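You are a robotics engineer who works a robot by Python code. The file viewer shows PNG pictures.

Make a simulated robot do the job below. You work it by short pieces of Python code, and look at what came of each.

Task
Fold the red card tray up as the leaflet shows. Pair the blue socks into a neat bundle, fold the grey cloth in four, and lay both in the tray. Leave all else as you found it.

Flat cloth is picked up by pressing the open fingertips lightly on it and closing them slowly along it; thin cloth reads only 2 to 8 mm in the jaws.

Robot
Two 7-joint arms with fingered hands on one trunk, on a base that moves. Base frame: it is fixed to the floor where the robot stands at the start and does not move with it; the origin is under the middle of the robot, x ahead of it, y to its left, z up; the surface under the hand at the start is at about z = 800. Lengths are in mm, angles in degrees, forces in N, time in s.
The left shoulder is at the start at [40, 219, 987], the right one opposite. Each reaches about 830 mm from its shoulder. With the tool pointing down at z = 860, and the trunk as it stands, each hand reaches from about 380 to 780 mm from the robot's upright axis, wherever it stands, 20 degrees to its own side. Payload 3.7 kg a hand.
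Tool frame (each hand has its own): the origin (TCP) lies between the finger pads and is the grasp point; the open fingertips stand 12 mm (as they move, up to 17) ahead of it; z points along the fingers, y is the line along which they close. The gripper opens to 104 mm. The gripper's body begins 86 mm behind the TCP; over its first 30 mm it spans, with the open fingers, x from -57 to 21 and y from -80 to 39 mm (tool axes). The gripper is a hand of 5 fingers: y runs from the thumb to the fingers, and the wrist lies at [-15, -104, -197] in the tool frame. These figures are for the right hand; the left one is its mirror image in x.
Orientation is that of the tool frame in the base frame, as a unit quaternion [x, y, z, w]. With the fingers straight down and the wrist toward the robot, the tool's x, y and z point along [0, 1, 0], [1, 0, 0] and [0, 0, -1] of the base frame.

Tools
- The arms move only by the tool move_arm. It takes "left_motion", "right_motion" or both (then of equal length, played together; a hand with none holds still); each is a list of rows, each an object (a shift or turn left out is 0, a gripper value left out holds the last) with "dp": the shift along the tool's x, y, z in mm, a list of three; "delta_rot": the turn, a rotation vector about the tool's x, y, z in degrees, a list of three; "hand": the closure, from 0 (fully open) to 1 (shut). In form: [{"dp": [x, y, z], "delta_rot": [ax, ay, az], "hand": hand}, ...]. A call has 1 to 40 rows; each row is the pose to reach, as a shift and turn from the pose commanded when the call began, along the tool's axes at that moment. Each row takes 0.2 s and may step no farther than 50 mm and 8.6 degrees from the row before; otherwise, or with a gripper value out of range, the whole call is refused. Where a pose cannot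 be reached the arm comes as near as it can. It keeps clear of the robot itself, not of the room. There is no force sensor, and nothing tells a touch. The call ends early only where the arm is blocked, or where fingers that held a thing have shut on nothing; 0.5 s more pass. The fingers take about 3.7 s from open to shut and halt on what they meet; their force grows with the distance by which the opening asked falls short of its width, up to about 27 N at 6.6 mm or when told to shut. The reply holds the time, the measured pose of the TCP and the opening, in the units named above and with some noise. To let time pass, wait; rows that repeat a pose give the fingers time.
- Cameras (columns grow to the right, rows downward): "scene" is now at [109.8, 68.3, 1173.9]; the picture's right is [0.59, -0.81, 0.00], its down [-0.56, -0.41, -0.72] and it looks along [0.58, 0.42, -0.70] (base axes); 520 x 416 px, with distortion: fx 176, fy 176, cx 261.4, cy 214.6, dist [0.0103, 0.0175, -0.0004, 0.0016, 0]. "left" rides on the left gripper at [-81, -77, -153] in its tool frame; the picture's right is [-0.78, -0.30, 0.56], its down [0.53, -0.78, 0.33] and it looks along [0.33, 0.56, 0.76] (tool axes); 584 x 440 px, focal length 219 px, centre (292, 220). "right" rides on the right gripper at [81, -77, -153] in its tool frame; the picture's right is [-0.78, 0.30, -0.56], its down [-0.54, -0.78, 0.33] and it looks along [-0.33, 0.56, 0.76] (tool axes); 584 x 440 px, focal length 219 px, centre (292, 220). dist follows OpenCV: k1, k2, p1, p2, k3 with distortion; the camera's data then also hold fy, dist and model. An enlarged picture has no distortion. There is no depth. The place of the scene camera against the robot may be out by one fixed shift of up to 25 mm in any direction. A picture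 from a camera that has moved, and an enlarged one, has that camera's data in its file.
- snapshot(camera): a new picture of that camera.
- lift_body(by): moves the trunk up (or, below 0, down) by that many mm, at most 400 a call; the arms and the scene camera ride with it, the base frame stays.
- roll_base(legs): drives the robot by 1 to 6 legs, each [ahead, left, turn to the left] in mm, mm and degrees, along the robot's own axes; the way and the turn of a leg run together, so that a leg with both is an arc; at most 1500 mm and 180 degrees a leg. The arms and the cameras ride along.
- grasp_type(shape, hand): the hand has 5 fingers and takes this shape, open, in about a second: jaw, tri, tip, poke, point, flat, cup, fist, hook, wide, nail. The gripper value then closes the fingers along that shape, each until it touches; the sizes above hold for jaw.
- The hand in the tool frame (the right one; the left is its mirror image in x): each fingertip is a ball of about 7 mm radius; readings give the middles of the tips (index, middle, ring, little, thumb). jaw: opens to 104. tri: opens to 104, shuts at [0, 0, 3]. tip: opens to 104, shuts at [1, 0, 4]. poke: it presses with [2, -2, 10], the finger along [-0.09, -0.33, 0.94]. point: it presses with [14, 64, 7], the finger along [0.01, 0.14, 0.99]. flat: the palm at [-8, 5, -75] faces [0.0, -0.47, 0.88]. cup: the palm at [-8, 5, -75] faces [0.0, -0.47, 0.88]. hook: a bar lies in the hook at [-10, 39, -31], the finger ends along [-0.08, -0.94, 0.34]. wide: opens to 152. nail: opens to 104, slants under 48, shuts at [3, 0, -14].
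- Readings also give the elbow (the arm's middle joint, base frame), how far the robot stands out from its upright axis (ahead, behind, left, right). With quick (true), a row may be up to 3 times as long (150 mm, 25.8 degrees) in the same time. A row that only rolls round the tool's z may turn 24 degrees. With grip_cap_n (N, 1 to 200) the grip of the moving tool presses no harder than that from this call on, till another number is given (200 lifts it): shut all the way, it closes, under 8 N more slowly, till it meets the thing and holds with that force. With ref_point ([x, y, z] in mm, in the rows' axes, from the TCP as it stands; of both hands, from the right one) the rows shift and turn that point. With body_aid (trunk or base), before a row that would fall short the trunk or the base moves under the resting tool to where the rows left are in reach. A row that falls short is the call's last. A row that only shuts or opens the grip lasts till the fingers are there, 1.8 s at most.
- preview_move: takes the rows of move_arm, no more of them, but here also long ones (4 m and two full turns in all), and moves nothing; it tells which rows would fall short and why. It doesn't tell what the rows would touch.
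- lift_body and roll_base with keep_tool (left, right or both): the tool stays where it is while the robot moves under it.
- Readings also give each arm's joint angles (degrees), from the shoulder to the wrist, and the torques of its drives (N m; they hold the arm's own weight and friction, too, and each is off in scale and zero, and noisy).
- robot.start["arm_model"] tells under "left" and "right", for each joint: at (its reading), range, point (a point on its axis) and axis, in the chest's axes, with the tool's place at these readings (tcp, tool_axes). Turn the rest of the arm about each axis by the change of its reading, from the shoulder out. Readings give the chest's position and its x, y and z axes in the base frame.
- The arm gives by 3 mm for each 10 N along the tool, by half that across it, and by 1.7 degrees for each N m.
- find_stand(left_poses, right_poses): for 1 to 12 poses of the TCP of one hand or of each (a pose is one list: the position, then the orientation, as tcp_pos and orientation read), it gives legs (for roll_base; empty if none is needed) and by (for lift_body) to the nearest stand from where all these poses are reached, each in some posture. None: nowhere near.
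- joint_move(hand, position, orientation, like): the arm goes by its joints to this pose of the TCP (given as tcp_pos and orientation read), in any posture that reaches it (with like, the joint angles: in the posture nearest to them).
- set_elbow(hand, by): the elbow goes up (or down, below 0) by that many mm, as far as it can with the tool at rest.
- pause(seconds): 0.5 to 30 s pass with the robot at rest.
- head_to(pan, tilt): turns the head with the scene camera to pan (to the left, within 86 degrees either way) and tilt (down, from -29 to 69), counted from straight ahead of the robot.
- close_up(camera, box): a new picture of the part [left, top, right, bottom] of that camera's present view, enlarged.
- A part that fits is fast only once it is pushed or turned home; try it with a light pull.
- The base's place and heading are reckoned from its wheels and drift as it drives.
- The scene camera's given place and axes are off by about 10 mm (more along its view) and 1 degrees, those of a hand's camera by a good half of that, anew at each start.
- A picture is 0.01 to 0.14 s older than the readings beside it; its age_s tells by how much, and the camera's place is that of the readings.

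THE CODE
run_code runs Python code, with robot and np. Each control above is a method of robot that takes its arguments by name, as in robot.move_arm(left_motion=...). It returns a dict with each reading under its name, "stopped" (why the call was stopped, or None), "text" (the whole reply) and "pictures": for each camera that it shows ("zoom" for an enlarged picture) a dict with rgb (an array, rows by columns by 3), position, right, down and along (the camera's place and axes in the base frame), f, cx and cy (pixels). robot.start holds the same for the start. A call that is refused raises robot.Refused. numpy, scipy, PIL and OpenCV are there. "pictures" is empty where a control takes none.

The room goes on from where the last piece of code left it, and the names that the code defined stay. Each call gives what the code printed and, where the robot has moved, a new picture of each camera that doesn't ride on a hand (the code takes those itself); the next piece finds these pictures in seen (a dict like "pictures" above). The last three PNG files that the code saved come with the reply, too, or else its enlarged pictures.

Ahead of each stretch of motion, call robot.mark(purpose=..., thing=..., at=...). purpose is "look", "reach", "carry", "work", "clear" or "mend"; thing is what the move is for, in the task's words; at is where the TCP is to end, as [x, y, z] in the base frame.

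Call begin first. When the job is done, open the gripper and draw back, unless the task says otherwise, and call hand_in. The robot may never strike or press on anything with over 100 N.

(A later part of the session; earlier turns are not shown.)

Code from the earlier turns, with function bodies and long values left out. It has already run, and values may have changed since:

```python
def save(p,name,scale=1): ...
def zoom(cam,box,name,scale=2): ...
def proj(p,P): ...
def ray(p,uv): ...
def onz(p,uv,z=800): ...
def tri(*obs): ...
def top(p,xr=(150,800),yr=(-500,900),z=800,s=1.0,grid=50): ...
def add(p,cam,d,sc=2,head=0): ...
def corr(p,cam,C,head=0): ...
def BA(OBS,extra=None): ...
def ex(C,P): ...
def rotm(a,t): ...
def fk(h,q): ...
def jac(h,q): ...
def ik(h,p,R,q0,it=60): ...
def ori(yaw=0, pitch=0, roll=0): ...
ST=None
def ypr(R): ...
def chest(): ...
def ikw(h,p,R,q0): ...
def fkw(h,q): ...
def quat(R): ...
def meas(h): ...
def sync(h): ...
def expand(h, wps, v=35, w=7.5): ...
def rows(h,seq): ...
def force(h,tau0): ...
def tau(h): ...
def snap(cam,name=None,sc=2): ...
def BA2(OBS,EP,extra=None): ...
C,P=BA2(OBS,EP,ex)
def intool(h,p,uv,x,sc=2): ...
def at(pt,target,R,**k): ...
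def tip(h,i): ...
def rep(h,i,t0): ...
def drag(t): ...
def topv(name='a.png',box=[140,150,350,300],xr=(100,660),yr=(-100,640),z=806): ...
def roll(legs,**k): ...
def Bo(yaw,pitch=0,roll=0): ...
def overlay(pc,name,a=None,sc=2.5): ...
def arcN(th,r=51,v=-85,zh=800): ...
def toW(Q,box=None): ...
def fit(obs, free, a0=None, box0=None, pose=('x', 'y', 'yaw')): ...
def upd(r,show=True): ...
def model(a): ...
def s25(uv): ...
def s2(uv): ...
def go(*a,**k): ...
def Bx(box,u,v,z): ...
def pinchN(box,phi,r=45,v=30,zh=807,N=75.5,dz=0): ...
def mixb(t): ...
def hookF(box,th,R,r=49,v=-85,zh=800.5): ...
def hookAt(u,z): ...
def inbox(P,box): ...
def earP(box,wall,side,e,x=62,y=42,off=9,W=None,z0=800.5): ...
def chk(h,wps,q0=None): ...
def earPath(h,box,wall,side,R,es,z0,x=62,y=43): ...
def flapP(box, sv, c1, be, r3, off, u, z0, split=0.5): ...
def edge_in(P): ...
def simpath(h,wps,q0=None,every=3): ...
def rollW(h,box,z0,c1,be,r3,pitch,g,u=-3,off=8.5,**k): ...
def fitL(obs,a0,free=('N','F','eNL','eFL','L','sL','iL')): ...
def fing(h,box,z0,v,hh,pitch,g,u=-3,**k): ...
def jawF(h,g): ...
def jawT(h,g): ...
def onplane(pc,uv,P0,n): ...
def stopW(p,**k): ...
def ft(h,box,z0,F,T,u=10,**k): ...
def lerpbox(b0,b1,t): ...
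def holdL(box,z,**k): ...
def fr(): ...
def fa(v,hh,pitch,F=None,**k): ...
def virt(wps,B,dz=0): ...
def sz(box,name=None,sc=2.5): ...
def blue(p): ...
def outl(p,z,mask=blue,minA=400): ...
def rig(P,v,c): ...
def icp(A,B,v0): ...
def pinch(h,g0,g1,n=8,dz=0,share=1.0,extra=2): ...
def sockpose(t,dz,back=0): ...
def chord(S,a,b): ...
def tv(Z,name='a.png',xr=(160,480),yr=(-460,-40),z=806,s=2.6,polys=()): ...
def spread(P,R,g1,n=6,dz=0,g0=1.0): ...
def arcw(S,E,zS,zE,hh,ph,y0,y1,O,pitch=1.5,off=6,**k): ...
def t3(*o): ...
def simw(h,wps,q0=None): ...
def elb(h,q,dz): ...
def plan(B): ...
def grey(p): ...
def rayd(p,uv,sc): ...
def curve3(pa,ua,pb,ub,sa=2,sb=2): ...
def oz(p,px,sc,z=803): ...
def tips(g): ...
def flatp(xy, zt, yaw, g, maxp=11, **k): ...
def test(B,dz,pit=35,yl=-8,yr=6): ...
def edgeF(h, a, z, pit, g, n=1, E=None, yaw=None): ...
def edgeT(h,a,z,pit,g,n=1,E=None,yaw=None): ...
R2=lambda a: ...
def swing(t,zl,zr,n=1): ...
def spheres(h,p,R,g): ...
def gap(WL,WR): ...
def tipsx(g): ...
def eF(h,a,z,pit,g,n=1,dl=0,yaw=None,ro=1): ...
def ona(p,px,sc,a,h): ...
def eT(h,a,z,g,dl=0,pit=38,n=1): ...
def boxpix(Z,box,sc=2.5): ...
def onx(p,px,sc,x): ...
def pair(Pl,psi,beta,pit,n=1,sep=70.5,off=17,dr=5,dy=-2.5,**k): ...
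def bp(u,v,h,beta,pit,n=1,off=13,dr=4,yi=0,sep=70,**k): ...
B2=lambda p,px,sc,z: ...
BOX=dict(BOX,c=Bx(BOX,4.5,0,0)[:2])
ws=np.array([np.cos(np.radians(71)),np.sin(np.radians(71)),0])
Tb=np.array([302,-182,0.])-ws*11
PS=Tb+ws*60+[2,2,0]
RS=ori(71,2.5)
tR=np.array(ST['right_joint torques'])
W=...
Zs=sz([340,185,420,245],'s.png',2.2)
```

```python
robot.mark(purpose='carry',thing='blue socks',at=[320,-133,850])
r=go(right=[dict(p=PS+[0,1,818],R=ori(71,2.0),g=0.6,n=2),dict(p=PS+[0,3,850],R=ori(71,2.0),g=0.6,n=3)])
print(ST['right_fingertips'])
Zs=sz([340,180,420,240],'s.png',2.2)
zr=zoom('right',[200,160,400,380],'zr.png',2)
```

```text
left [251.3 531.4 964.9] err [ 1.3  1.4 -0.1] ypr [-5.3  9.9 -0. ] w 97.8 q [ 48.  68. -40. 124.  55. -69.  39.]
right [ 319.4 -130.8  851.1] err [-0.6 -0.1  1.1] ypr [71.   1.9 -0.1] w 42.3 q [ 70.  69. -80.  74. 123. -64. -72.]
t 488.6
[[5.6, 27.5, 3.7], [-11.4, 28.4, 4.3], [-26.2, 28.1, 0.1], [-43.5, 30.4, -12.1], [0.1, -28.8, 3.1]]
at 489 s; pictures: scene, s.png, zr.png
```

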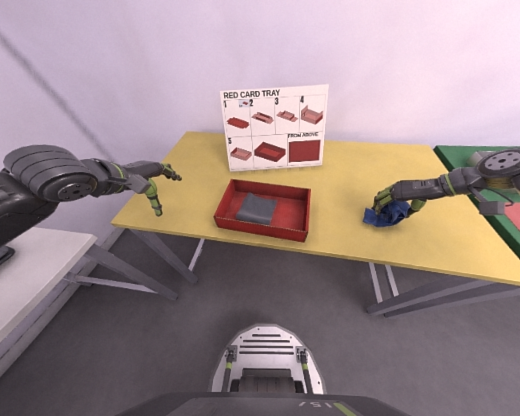

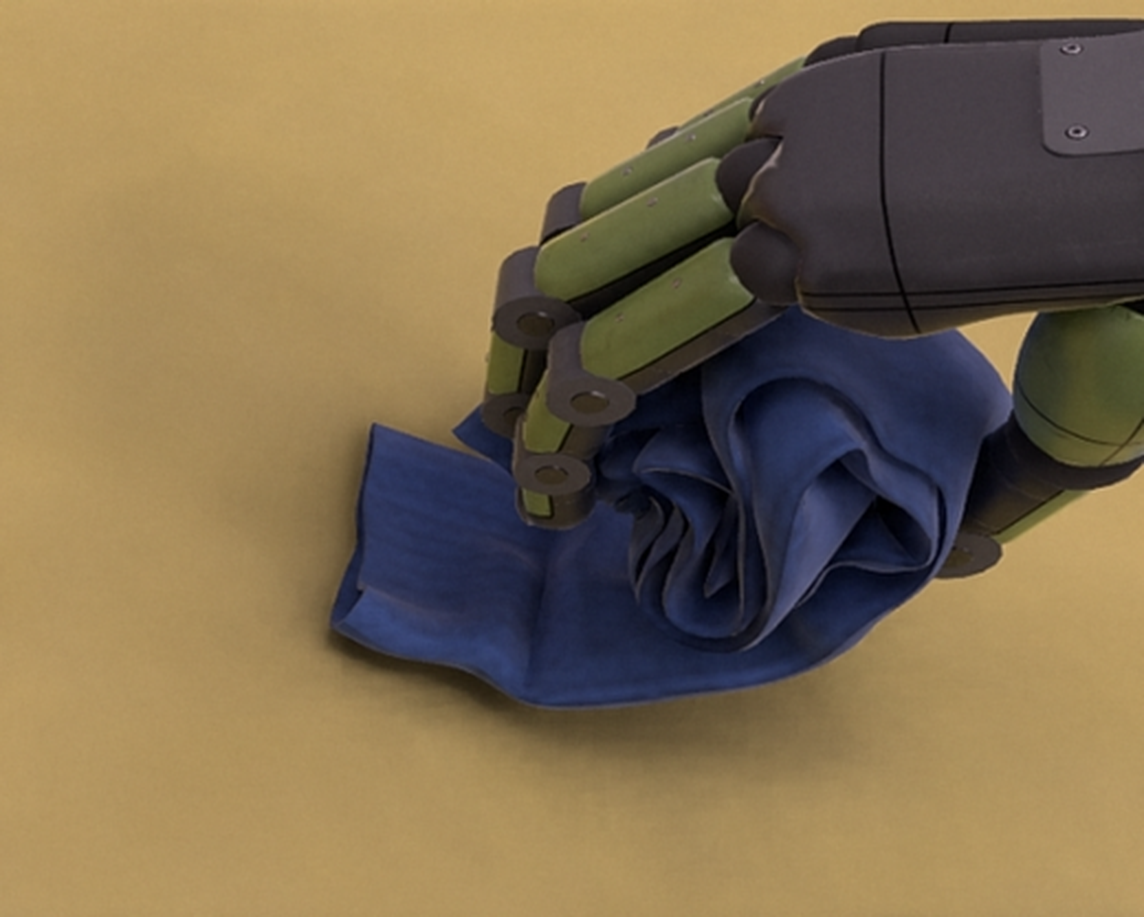

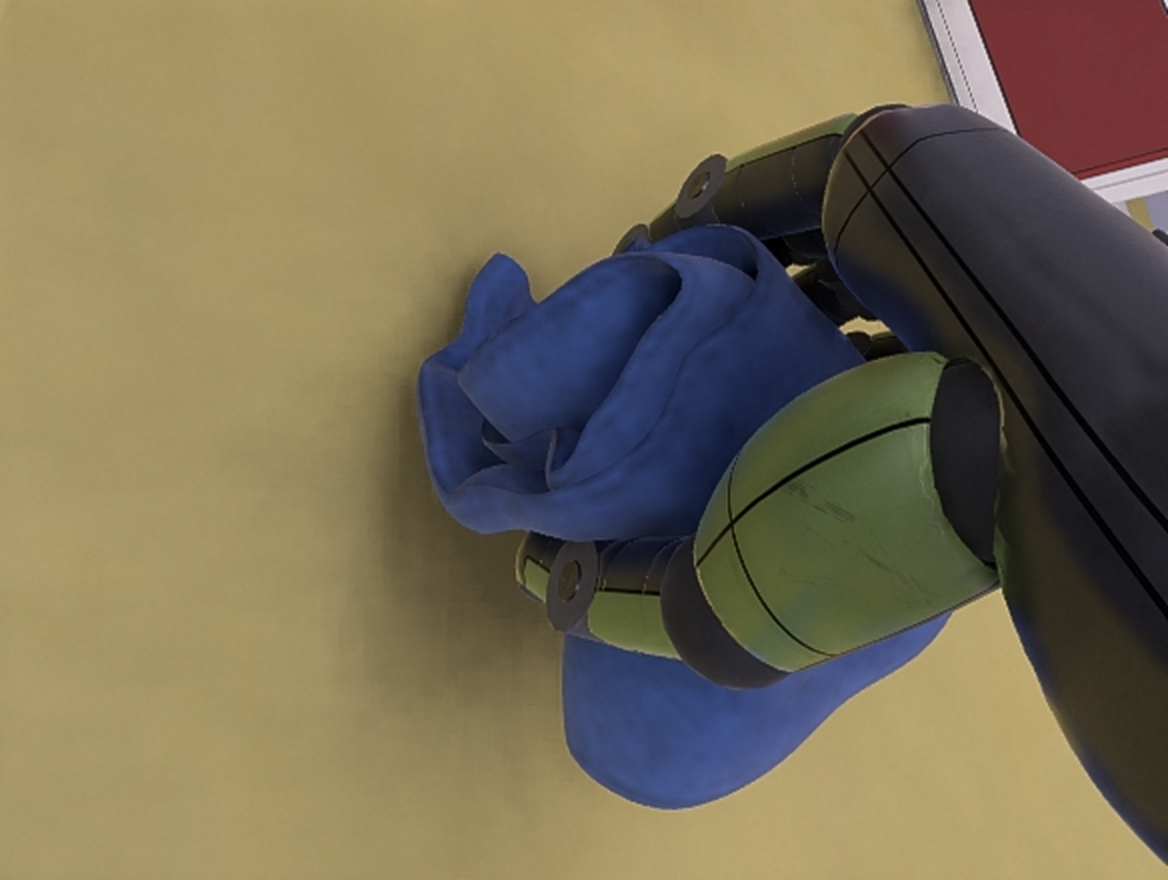

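```python
FZR=800.5; gK=0.70
def sp(u,h,pit,g=gK,v=-76,n=1):
    R=ori(BOX['yaw'],pit); return at(tipsx(g)[1],Bx(BOX,u,v,FZR+h),R,g=g,n=n)
W=[dict(p=PS+[0,8,875],R=ori(69,3),g=gK,n=2),dict(p=np.array([326,-105,935.]),R=ori(58,6),g=gK,n=3),dict(p=np.array([345,-20,985.]),R=ori(35,9),g=gK,n=4),dict(p=np.array([375,110,992.]),R=ori(6,11),g=gK,n=5),sp(46,180,12,n=3)]
DN=[sp(48,120,12,n=3),sp(46,98,12),sp(33,86,12),sp(18,74,12),sp(4,60,11),sp(-10,45,9),sp(-22,30,6),sp(-31,17,3),sp(-33,13,2)]
simpath('right',W+DN,every=5)
r=go(right=W)
print(ST['right_fingertips'])
Zs=sz([245,135,335,250],'s.png',2.2)
L=snap('left','l.png'); Rr=snap('right','r.png')
```

```text
0 [ 320. -128.  862.] [ 71.  69. -79.  76. 122. -64. -70.] elbow [   8. -277. 1099.] err 0.0
5 [331. -84. 948.] [ 80.  74. -79.  92. 112. -55. -37.] elbow [ -12. -289. 1122.] err 0.0
10 [357.  32. 988.] [ 89.  63. -84. 110.  66. -56.  36.] elbow [  46. -256. 1136.] err 0.0
15 [383. 156. 989.] [ 90.  33. -86. 103.  44. -84.  79.] elbow [ 147. -130. 1140.] err 0.0
20 [387. 179. 906.] [ 83.  27. -92.  98.  34. -83.  89.] elbow [ 157.  -99. 1100.] err 0.0
25 [320. 187. 836.] [ 76.  27. -95. 105.  31. -86.  96.] elbow [ 150. -100. 1064.] err 0.0
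27 [309. 188. 817.] [ 74.  27. -95. 104.  34. -84.  96.] elbow [ 148.  -99. 1056.] err 0.0
left [251.3 533.3 963.9] err [ 1.3  3.3 -1.1] ypr [-5.3  9.8 -0.2] w 97.8 q [ 48.  68. -40. 124.  55. -69.  39.]
right [386.5 181.9 987.9] err [-0.2  2.7 -0.1] ypr [-6.4 11.9 -0.1] w 29.1 q [ 91.  28. -86. 100.  42. -88.  83.]
t 495.0
[[6.4, 22.6, 4.7], [-11.4, 22.3, 4.1], [-27.2, 23.5, 0.2], [-43.4, 25.3, -11.4], [-1.1, -23.1, 3.9]]
at 496 s; pictures: scene, s.png, l.png, r.png
```

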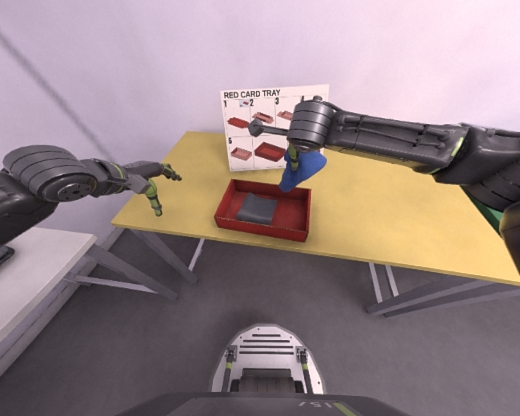

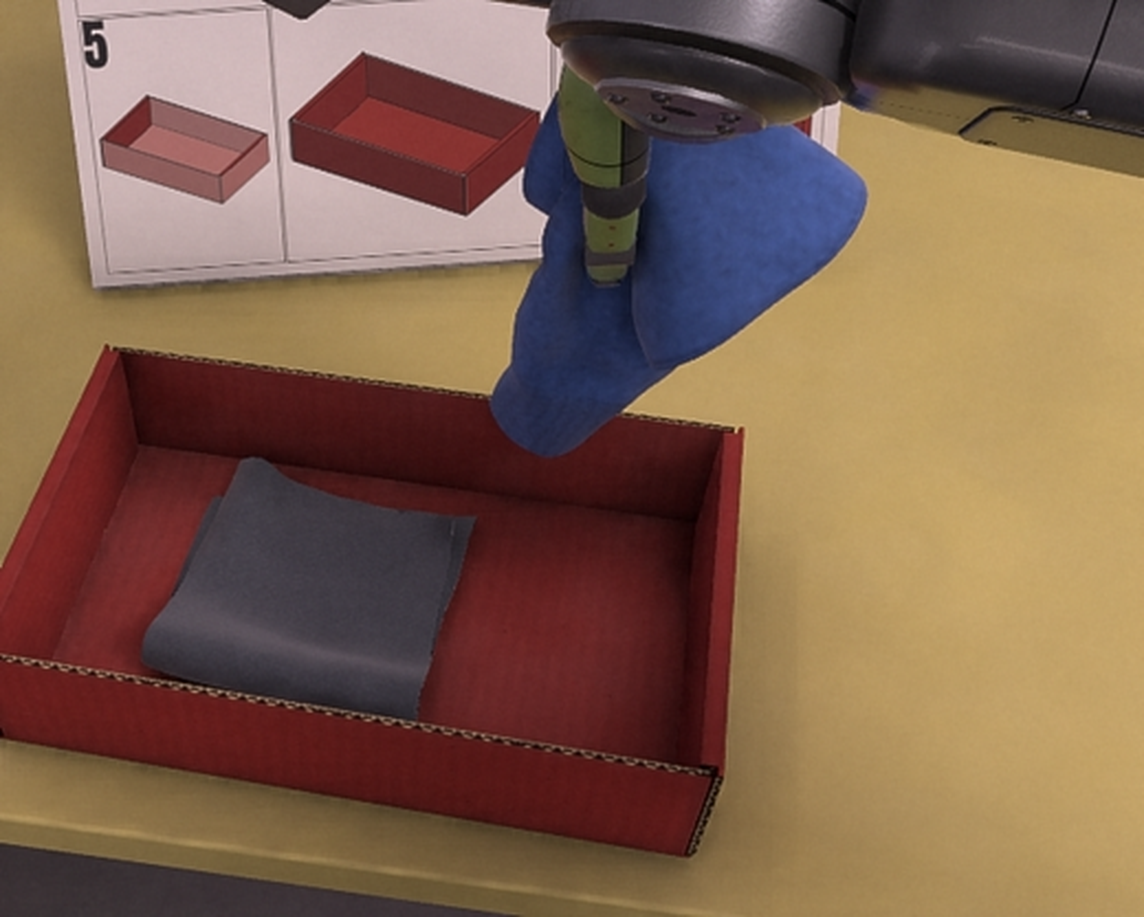

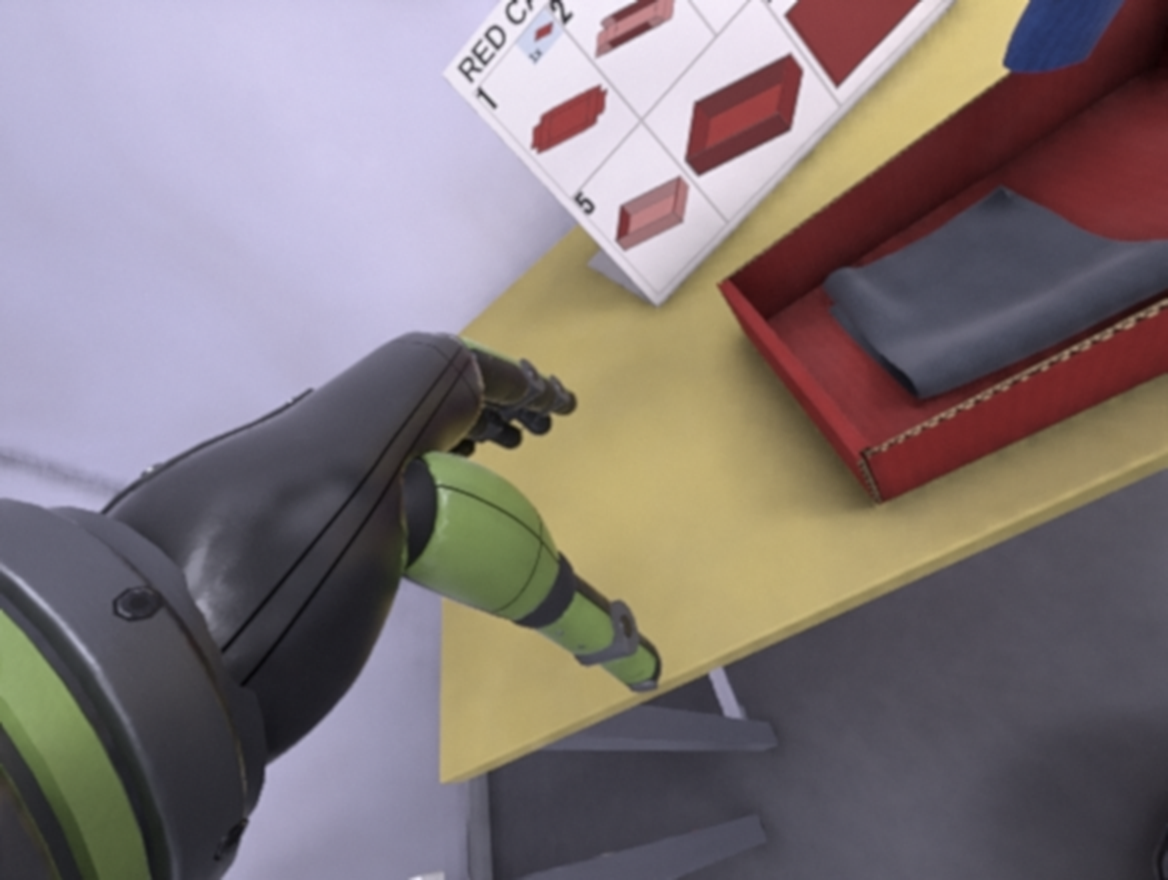

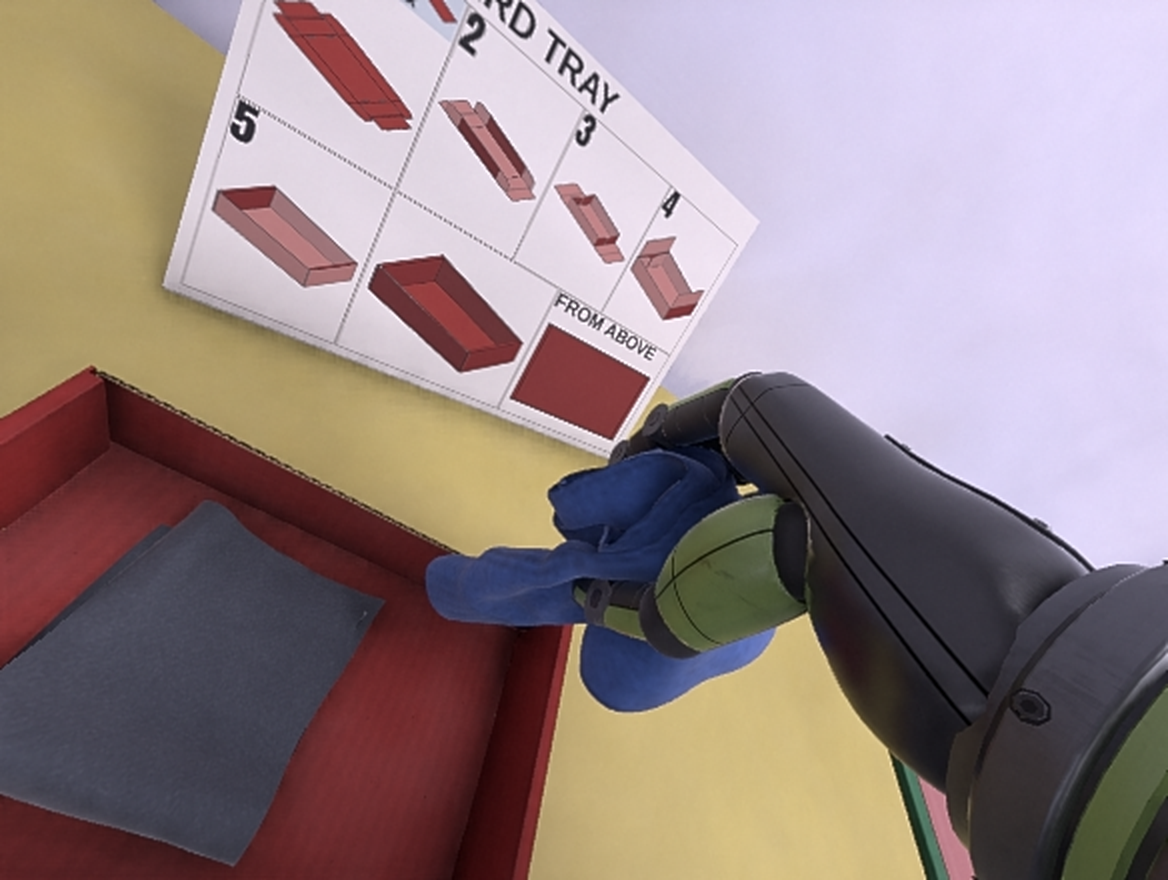

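```python
Lc=corr(L,'left',C); Rc=corr(Rr,'right',C)
T=inbox(tip('right',4),BOX); print('thumb',T,'seen',inbox(t3((Zs,(608,268),2.2),(Rc,(590,593),2)),BOX))
print('tail end',inbox(t3((Zs,(520,440),2.2),(Lc,(1030,73),2)),BOX),inbox(t3((Zs,(520,440),2.2),(Rc,(428,585),2)),BOX))
print('low corner',inbox(t3((Zs,(660,365),2.2),(Rc,(595,690),2)),BOX),'right bulge',inbox(t3((Zs,(864,195),2.2),(Rc,(772,640),2)),BOX))
def onu(p,px,sc,u):
    o,d=ray(p,(np.array(px,float)+0.5)/sc-0.5); e=Bx(BOX,1,0,0)-Bx(BOX,0,0,0); s=(u-(o-Bx(BOX,0,0,0))@e)/(d@e); return inbox(o+s*d,BOX).round()
for u in(20,40,70): print(u,onu(Zs,(866,195),2.2,u),onu(Zs,(524,180),2.2,u),onu(Zs,(490,405),2.2,u),onu(Zs,(548,456),2.2,u))
Z7=sz([265,135,335,200],'s.png',2)
z3=zoom('right',[200,200,400,370],'zr.png',2)
```

```text
thumb [ 46.2 -74.6 979.3] seen [ 39.8 -77.6 983. ]
tail end [ 74.  -51.4 868. ] [ 69.5 -47.9 859. ]
low corner [  13.4 -101.8  964. ] right bulge [  46.3 -158.4 1016. ]
20 [  20. -155. 1039.] [  20.  -46. 1032.] [ 20. -42. 929.] [ 20. -67. 905.]
40 [  40. -159. 1026.] [  40.  -45. 1018.] [ 40. -40. 910.] [ 40. -66. 885.]
70 [  70. -165. 1006.] [ 70. -43. 997.] [ 70. -37. 882.] [ 70. -66. 855.]
at 498 s; pictures: s.png, zr.png
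```

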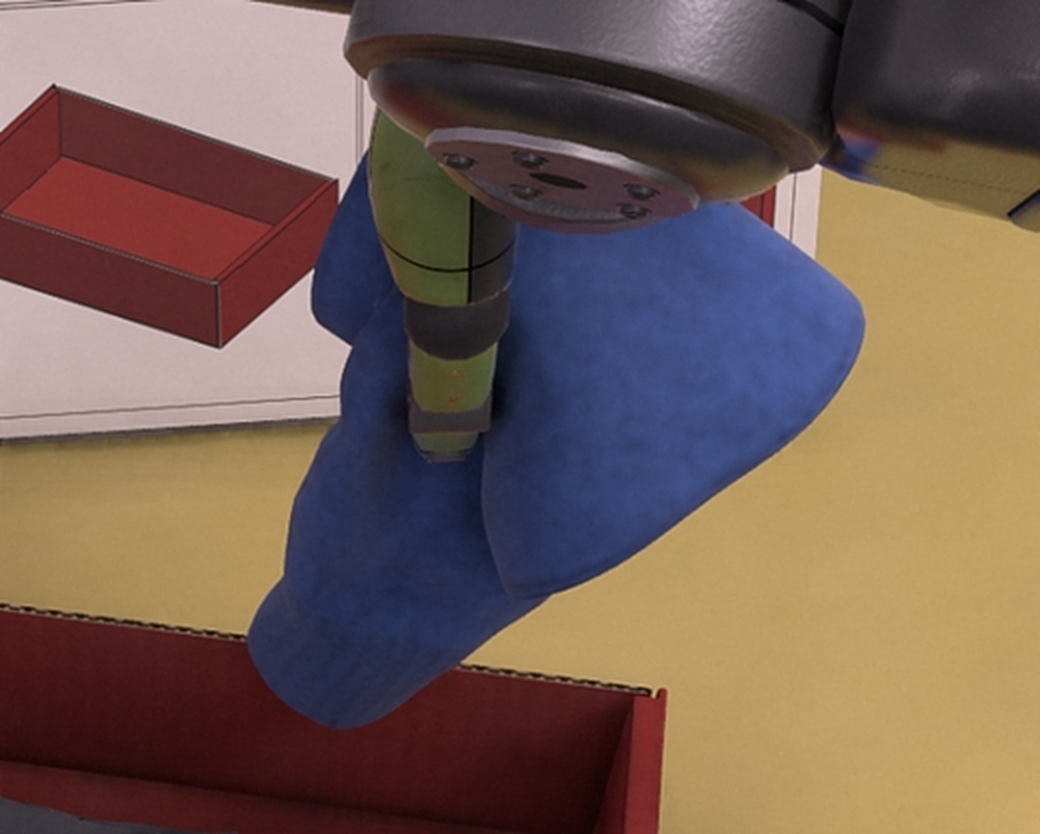

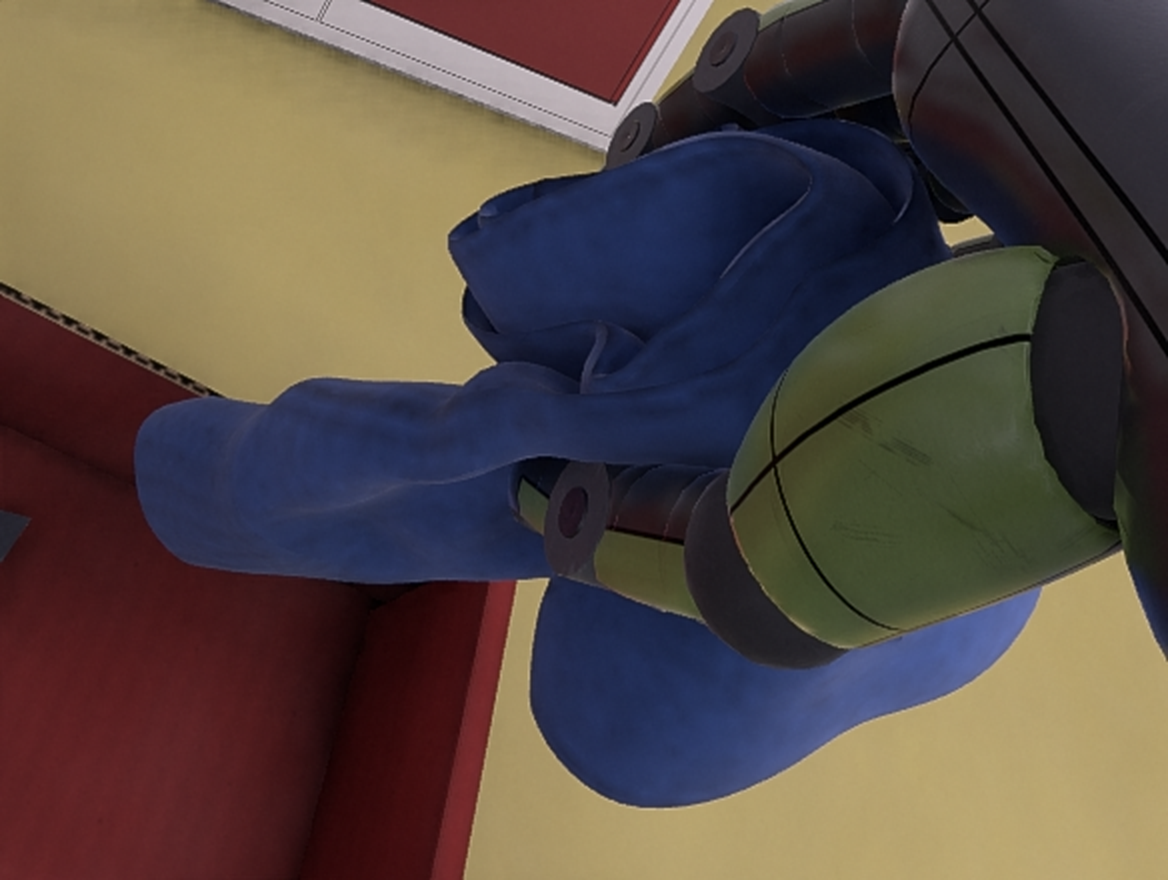

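```python
DN=[sp(24,172,12,v=-85,n=2),sp(22,130,12,v=-86,n=2),sp(13,114,12,v=-86),sp(0,99,12,v=-86),sp(-13,84,11,v=-85),sp(-24,68,10,v=-82)]
robot.mark(purpose='carry',thing='blue socks',at=[335,200,820])
r=go(right=DN)
Zs=sz([245,165,335,255],'s.png',2.2)
z4=zoom('left',[454,0,584,130],'zl.png',2)
z3=zoom('right',[200,200,400,370],'zr.png',2)
```

```text
left [251.3 532.5 964.6] err [ 1.3  2.5 -0.4] ypr [-5.3  9.9 -0.2] w 97.8 q [ 48.  68. -40. 124.  54. -69.  39.]
right [316.5 182.2 875.3] err [-0.2  0.8  0.1] ypr [-6.8 10.2 -0.5] w 32.4 q [ 78.  29. -93. 111.  30. -91.  97.]
t 501.0
at 502 s; pictures: scene, s.png, zl.png, zr.png
```

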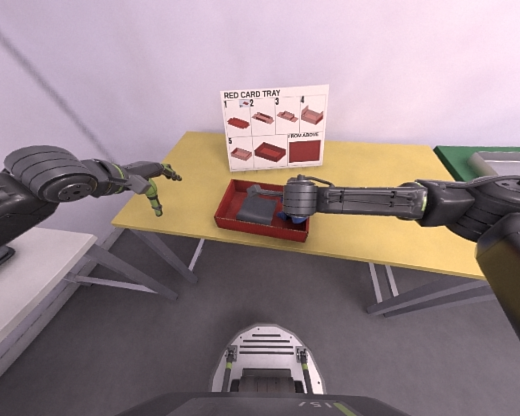

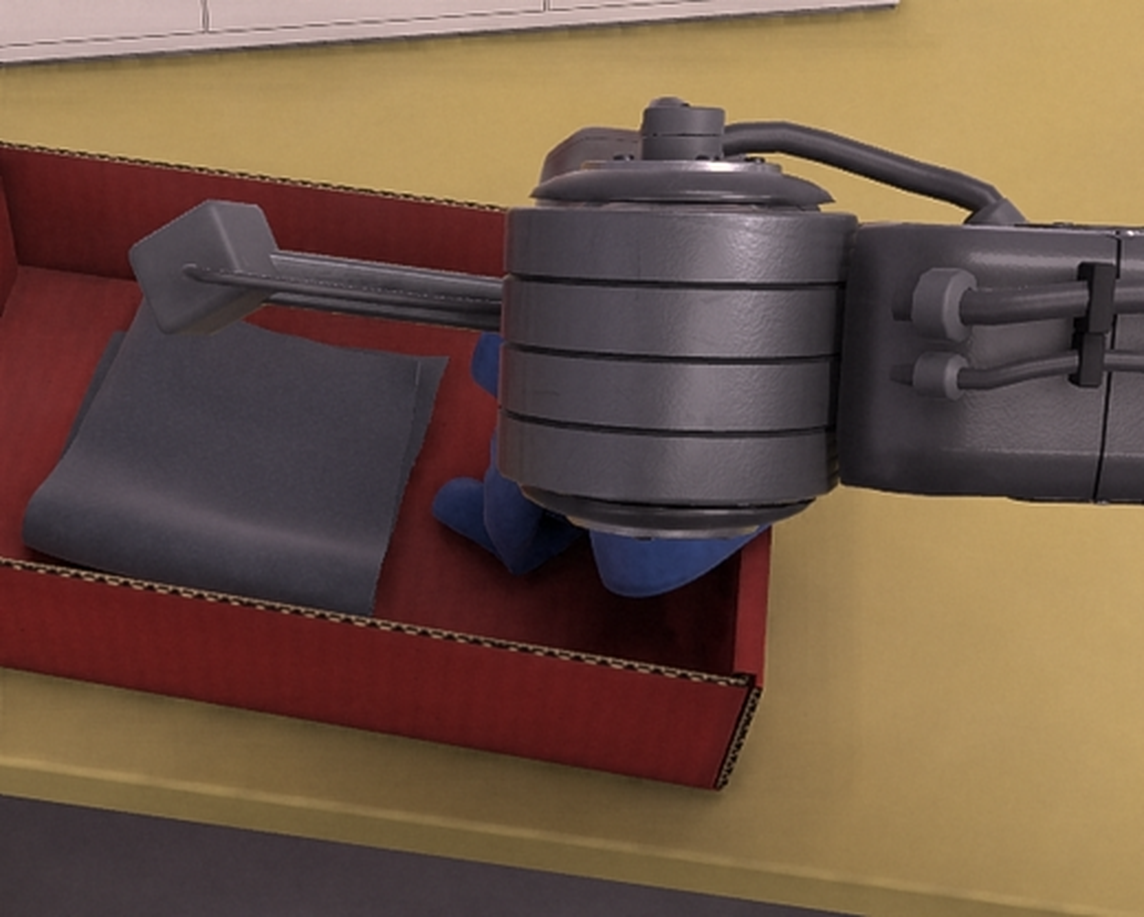

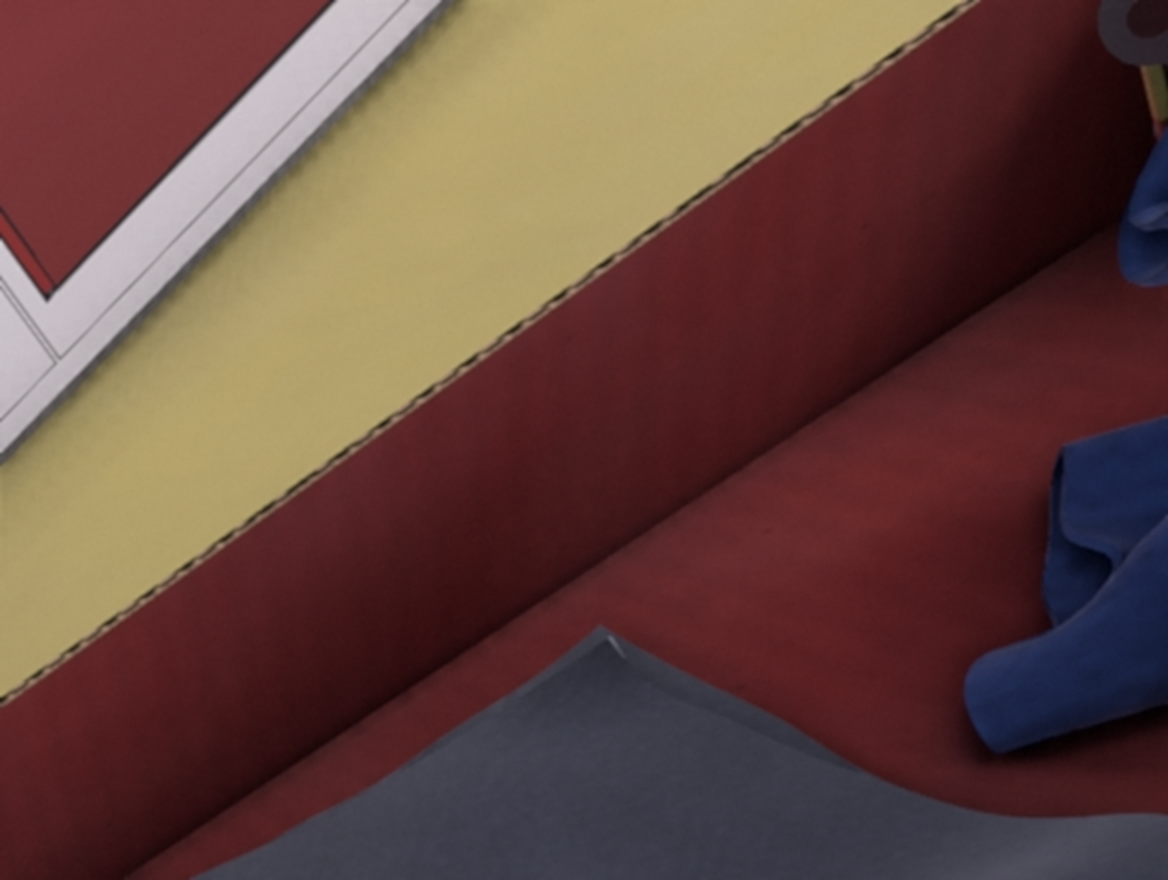

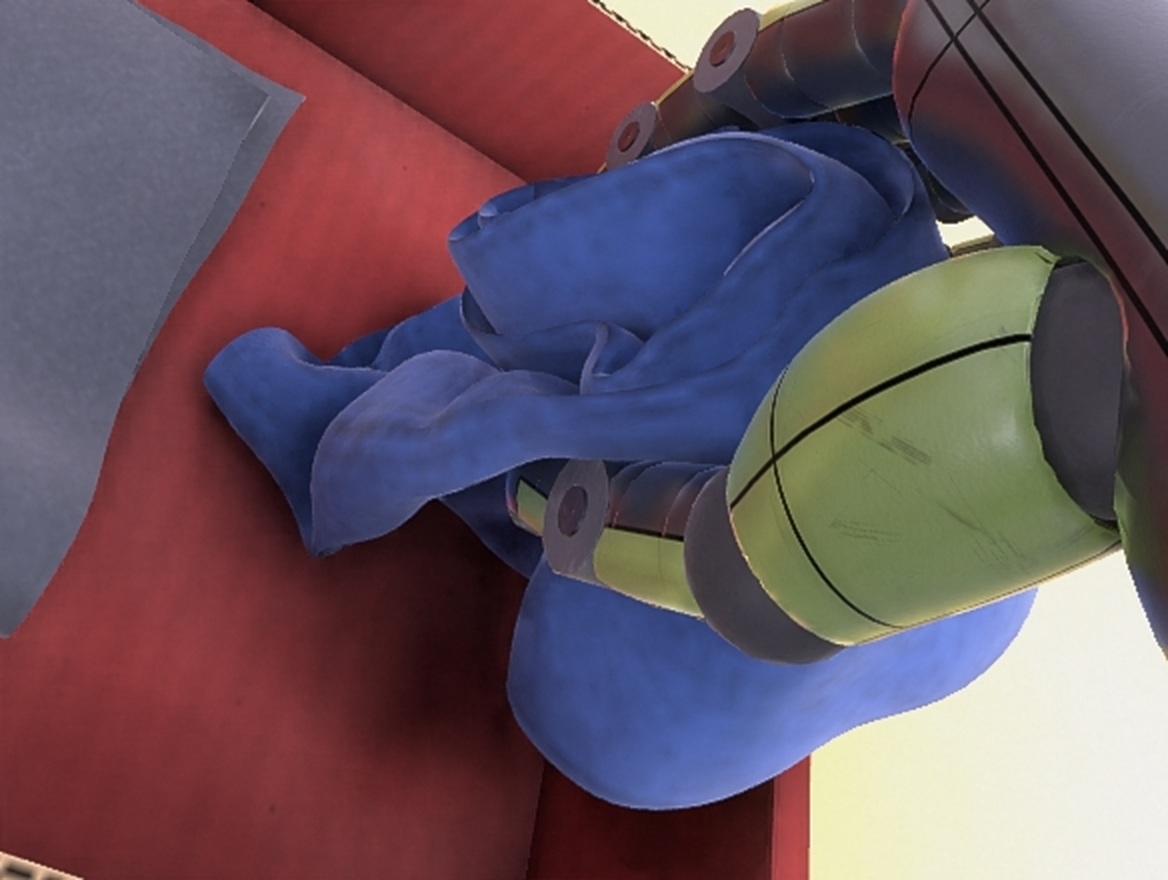

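```python
z3c=corr(z3,'right',C); z4c=corr(z4,'left',C)
print('cuff left',inbox(t3((Zs,(434,500),2.2),(z3c,(205,380),2)),BOX),'kink',inbox(t3((Zs,(521,574),2.2),(z3c,(318,555),2)),BOX),'cuff right',B2(z4c,(1062,447),2,825),B2(z4c,(1045,600),2,808))
DN=[sp(-31,55,9,v=-72),sp(-37,43,7,v=-65),sp(-41,32,5,v=-62),sp(-43,24,3,v=-62,n=2)]
r=go(right=DN)
Zs=sz([245,175,335,255],'s.png',2.2)
z4=zoom('left',[484,0,584,130],'zl.png',2)
z3=zoom('right',[200,190,400,380],'zr.png',2)
```

```text
cuff left [ -8.9 -40.  818. ] kink [-28.  -74.4 811. ] cuff right [ 36.9 -75.7 825. ] [ 23.9 -65.3 808. ]
left [251.3 532.6 964.5] err [ 1.3  2.6 -0.5] ypr [-5.3  9.9 -0.2] w 97.8 q [ 48.  68. -40. 124.  54. -69.  39.]
right [300.7 204.1 828.5] err [-0.1  0.7  0.1] ypr [-6.4  2.7 -0.3] w 33.0 q [ 75.  25. -94. 106.  34. -88.  96.]
t 505.2
at 506 s; pictures: scene, s.png, zl.png, zr.png
```

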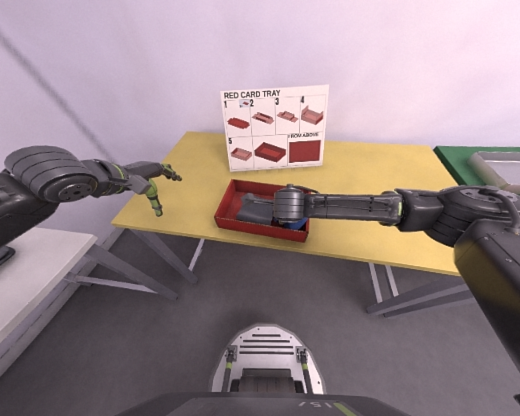

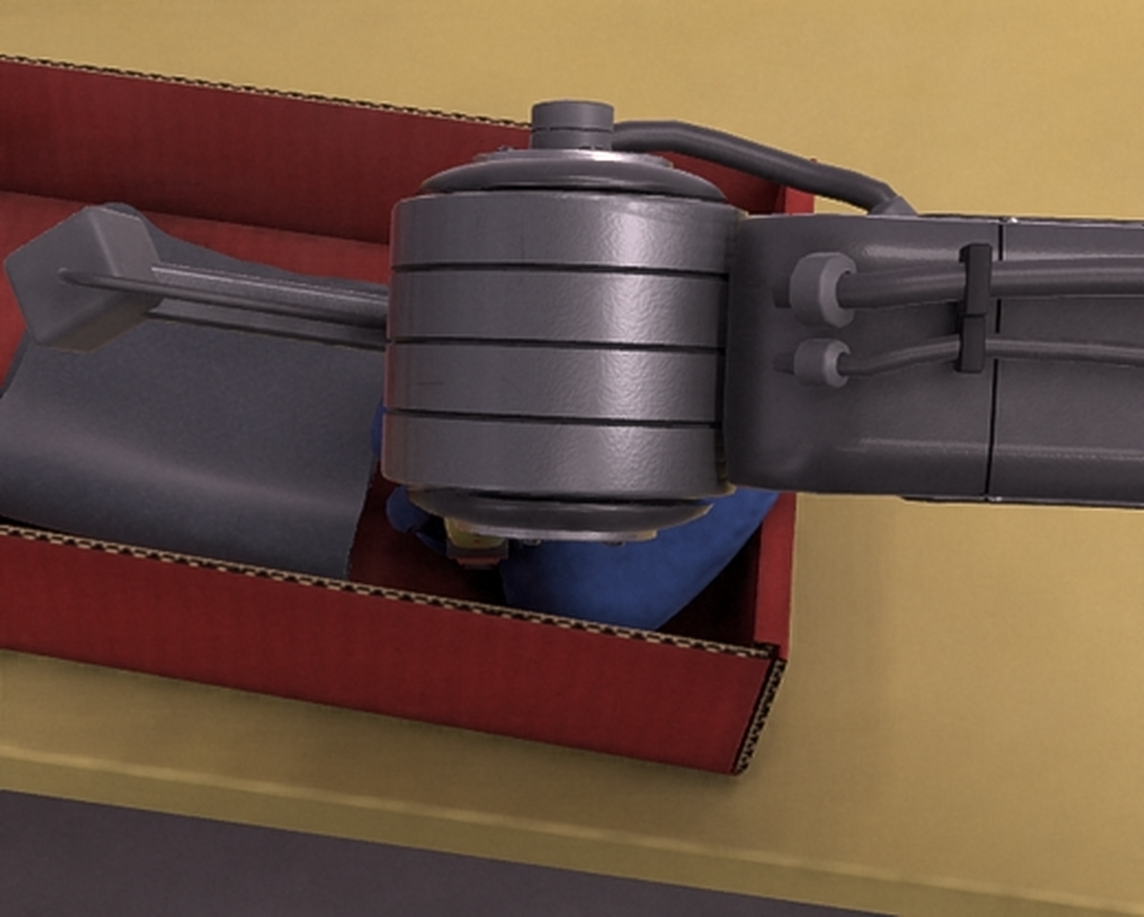

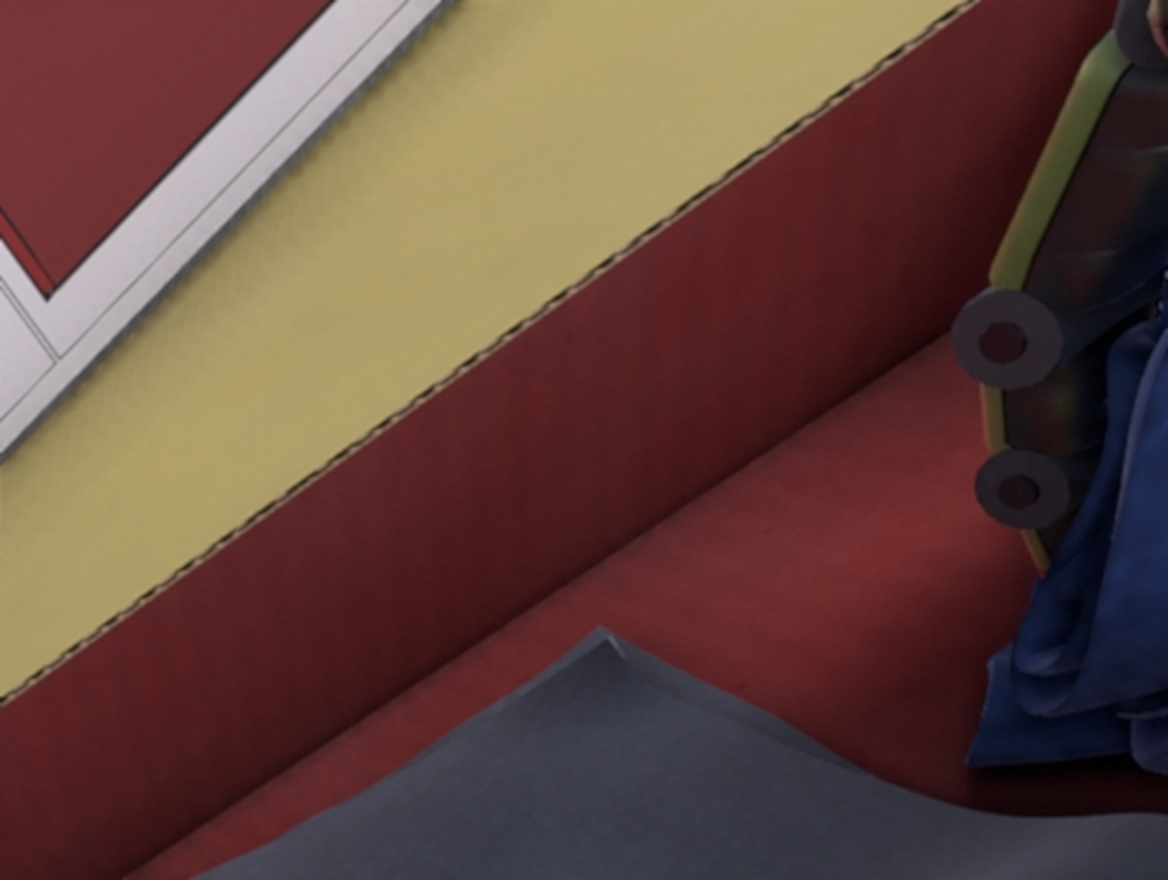

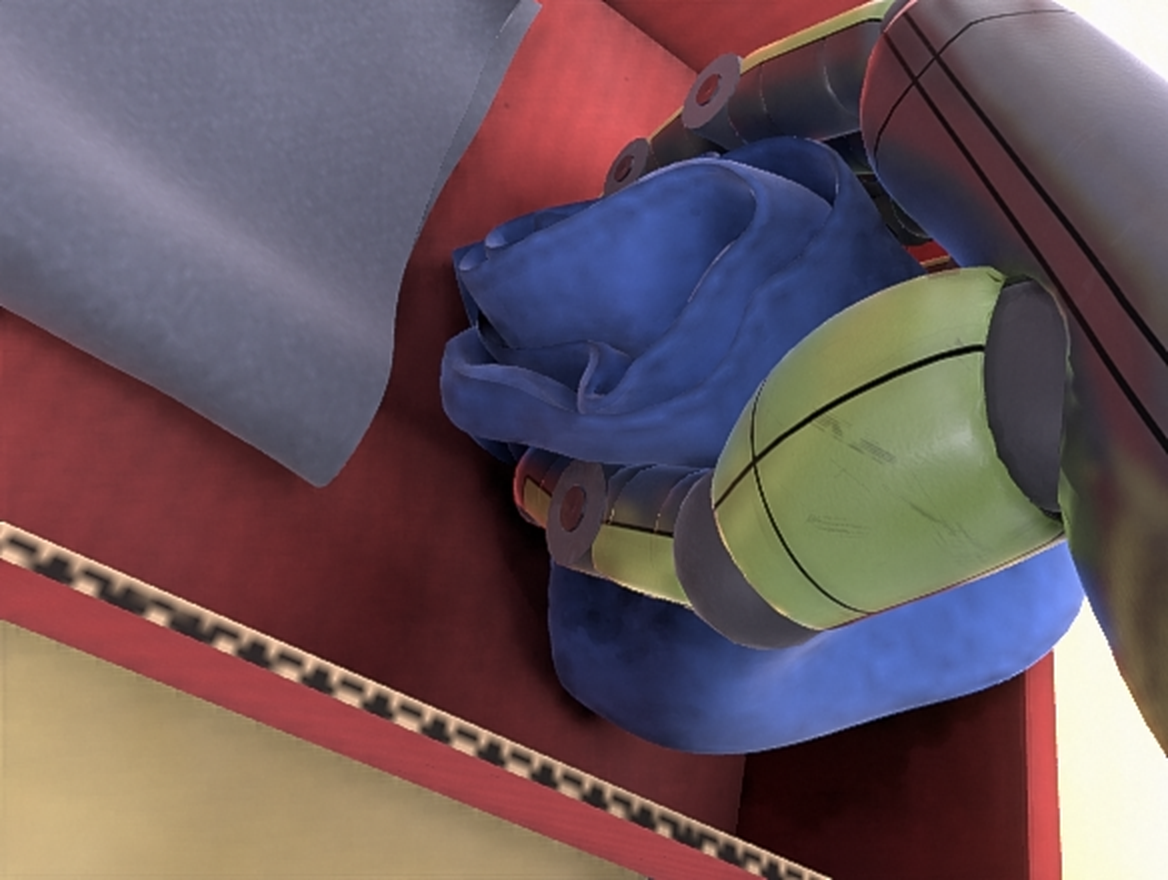

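```python
r=go(right=[sp(-43,23,3,v=-52,n=2),sp(-43,18,2,v=-51,n=2)],show=False)
robot.mark(purpose='clear',thing='blue socks',at=[320,213,915])
OP=[sp(-43-12*k/11,18+1*k/11,2-2*k/11,g=gK-0.58*k/11,v=-51) for k in range(1,12)]
r=go(right=OP+[sp(-56,19,0,g=0.08,v=-51),sp(-56,45,0,g=0.02,v=-51,n=2),sp(-56,112,0,g=0.0,v=-51,n=3)])
Zs=sz([215,175,325,255],'s.png',2.2)
z4=zoom('left',[444,0,584,140],'zl.png',2)
z3=zoom('right',[170,200,400,420],'zr.png',2)
```

```text
left [251.2 532.6 964.6] err [ 1.2  2.6 -0.4] ypr [-5.3  9.9 -0.2] w 97.8 q [ 48.  68. -40. 124.  54. -69.  39.]
right [325.1 212.2 914.6] err [-0.4  0.6 -0.7] ypr [-6.6 -0.2 -0.2] w 101.1 q [ 83.  24. -86. 102.  47. -92.  88.]
t 513.5
at 514 s; pictures: scene, s.png, zl.png, zr.png
```

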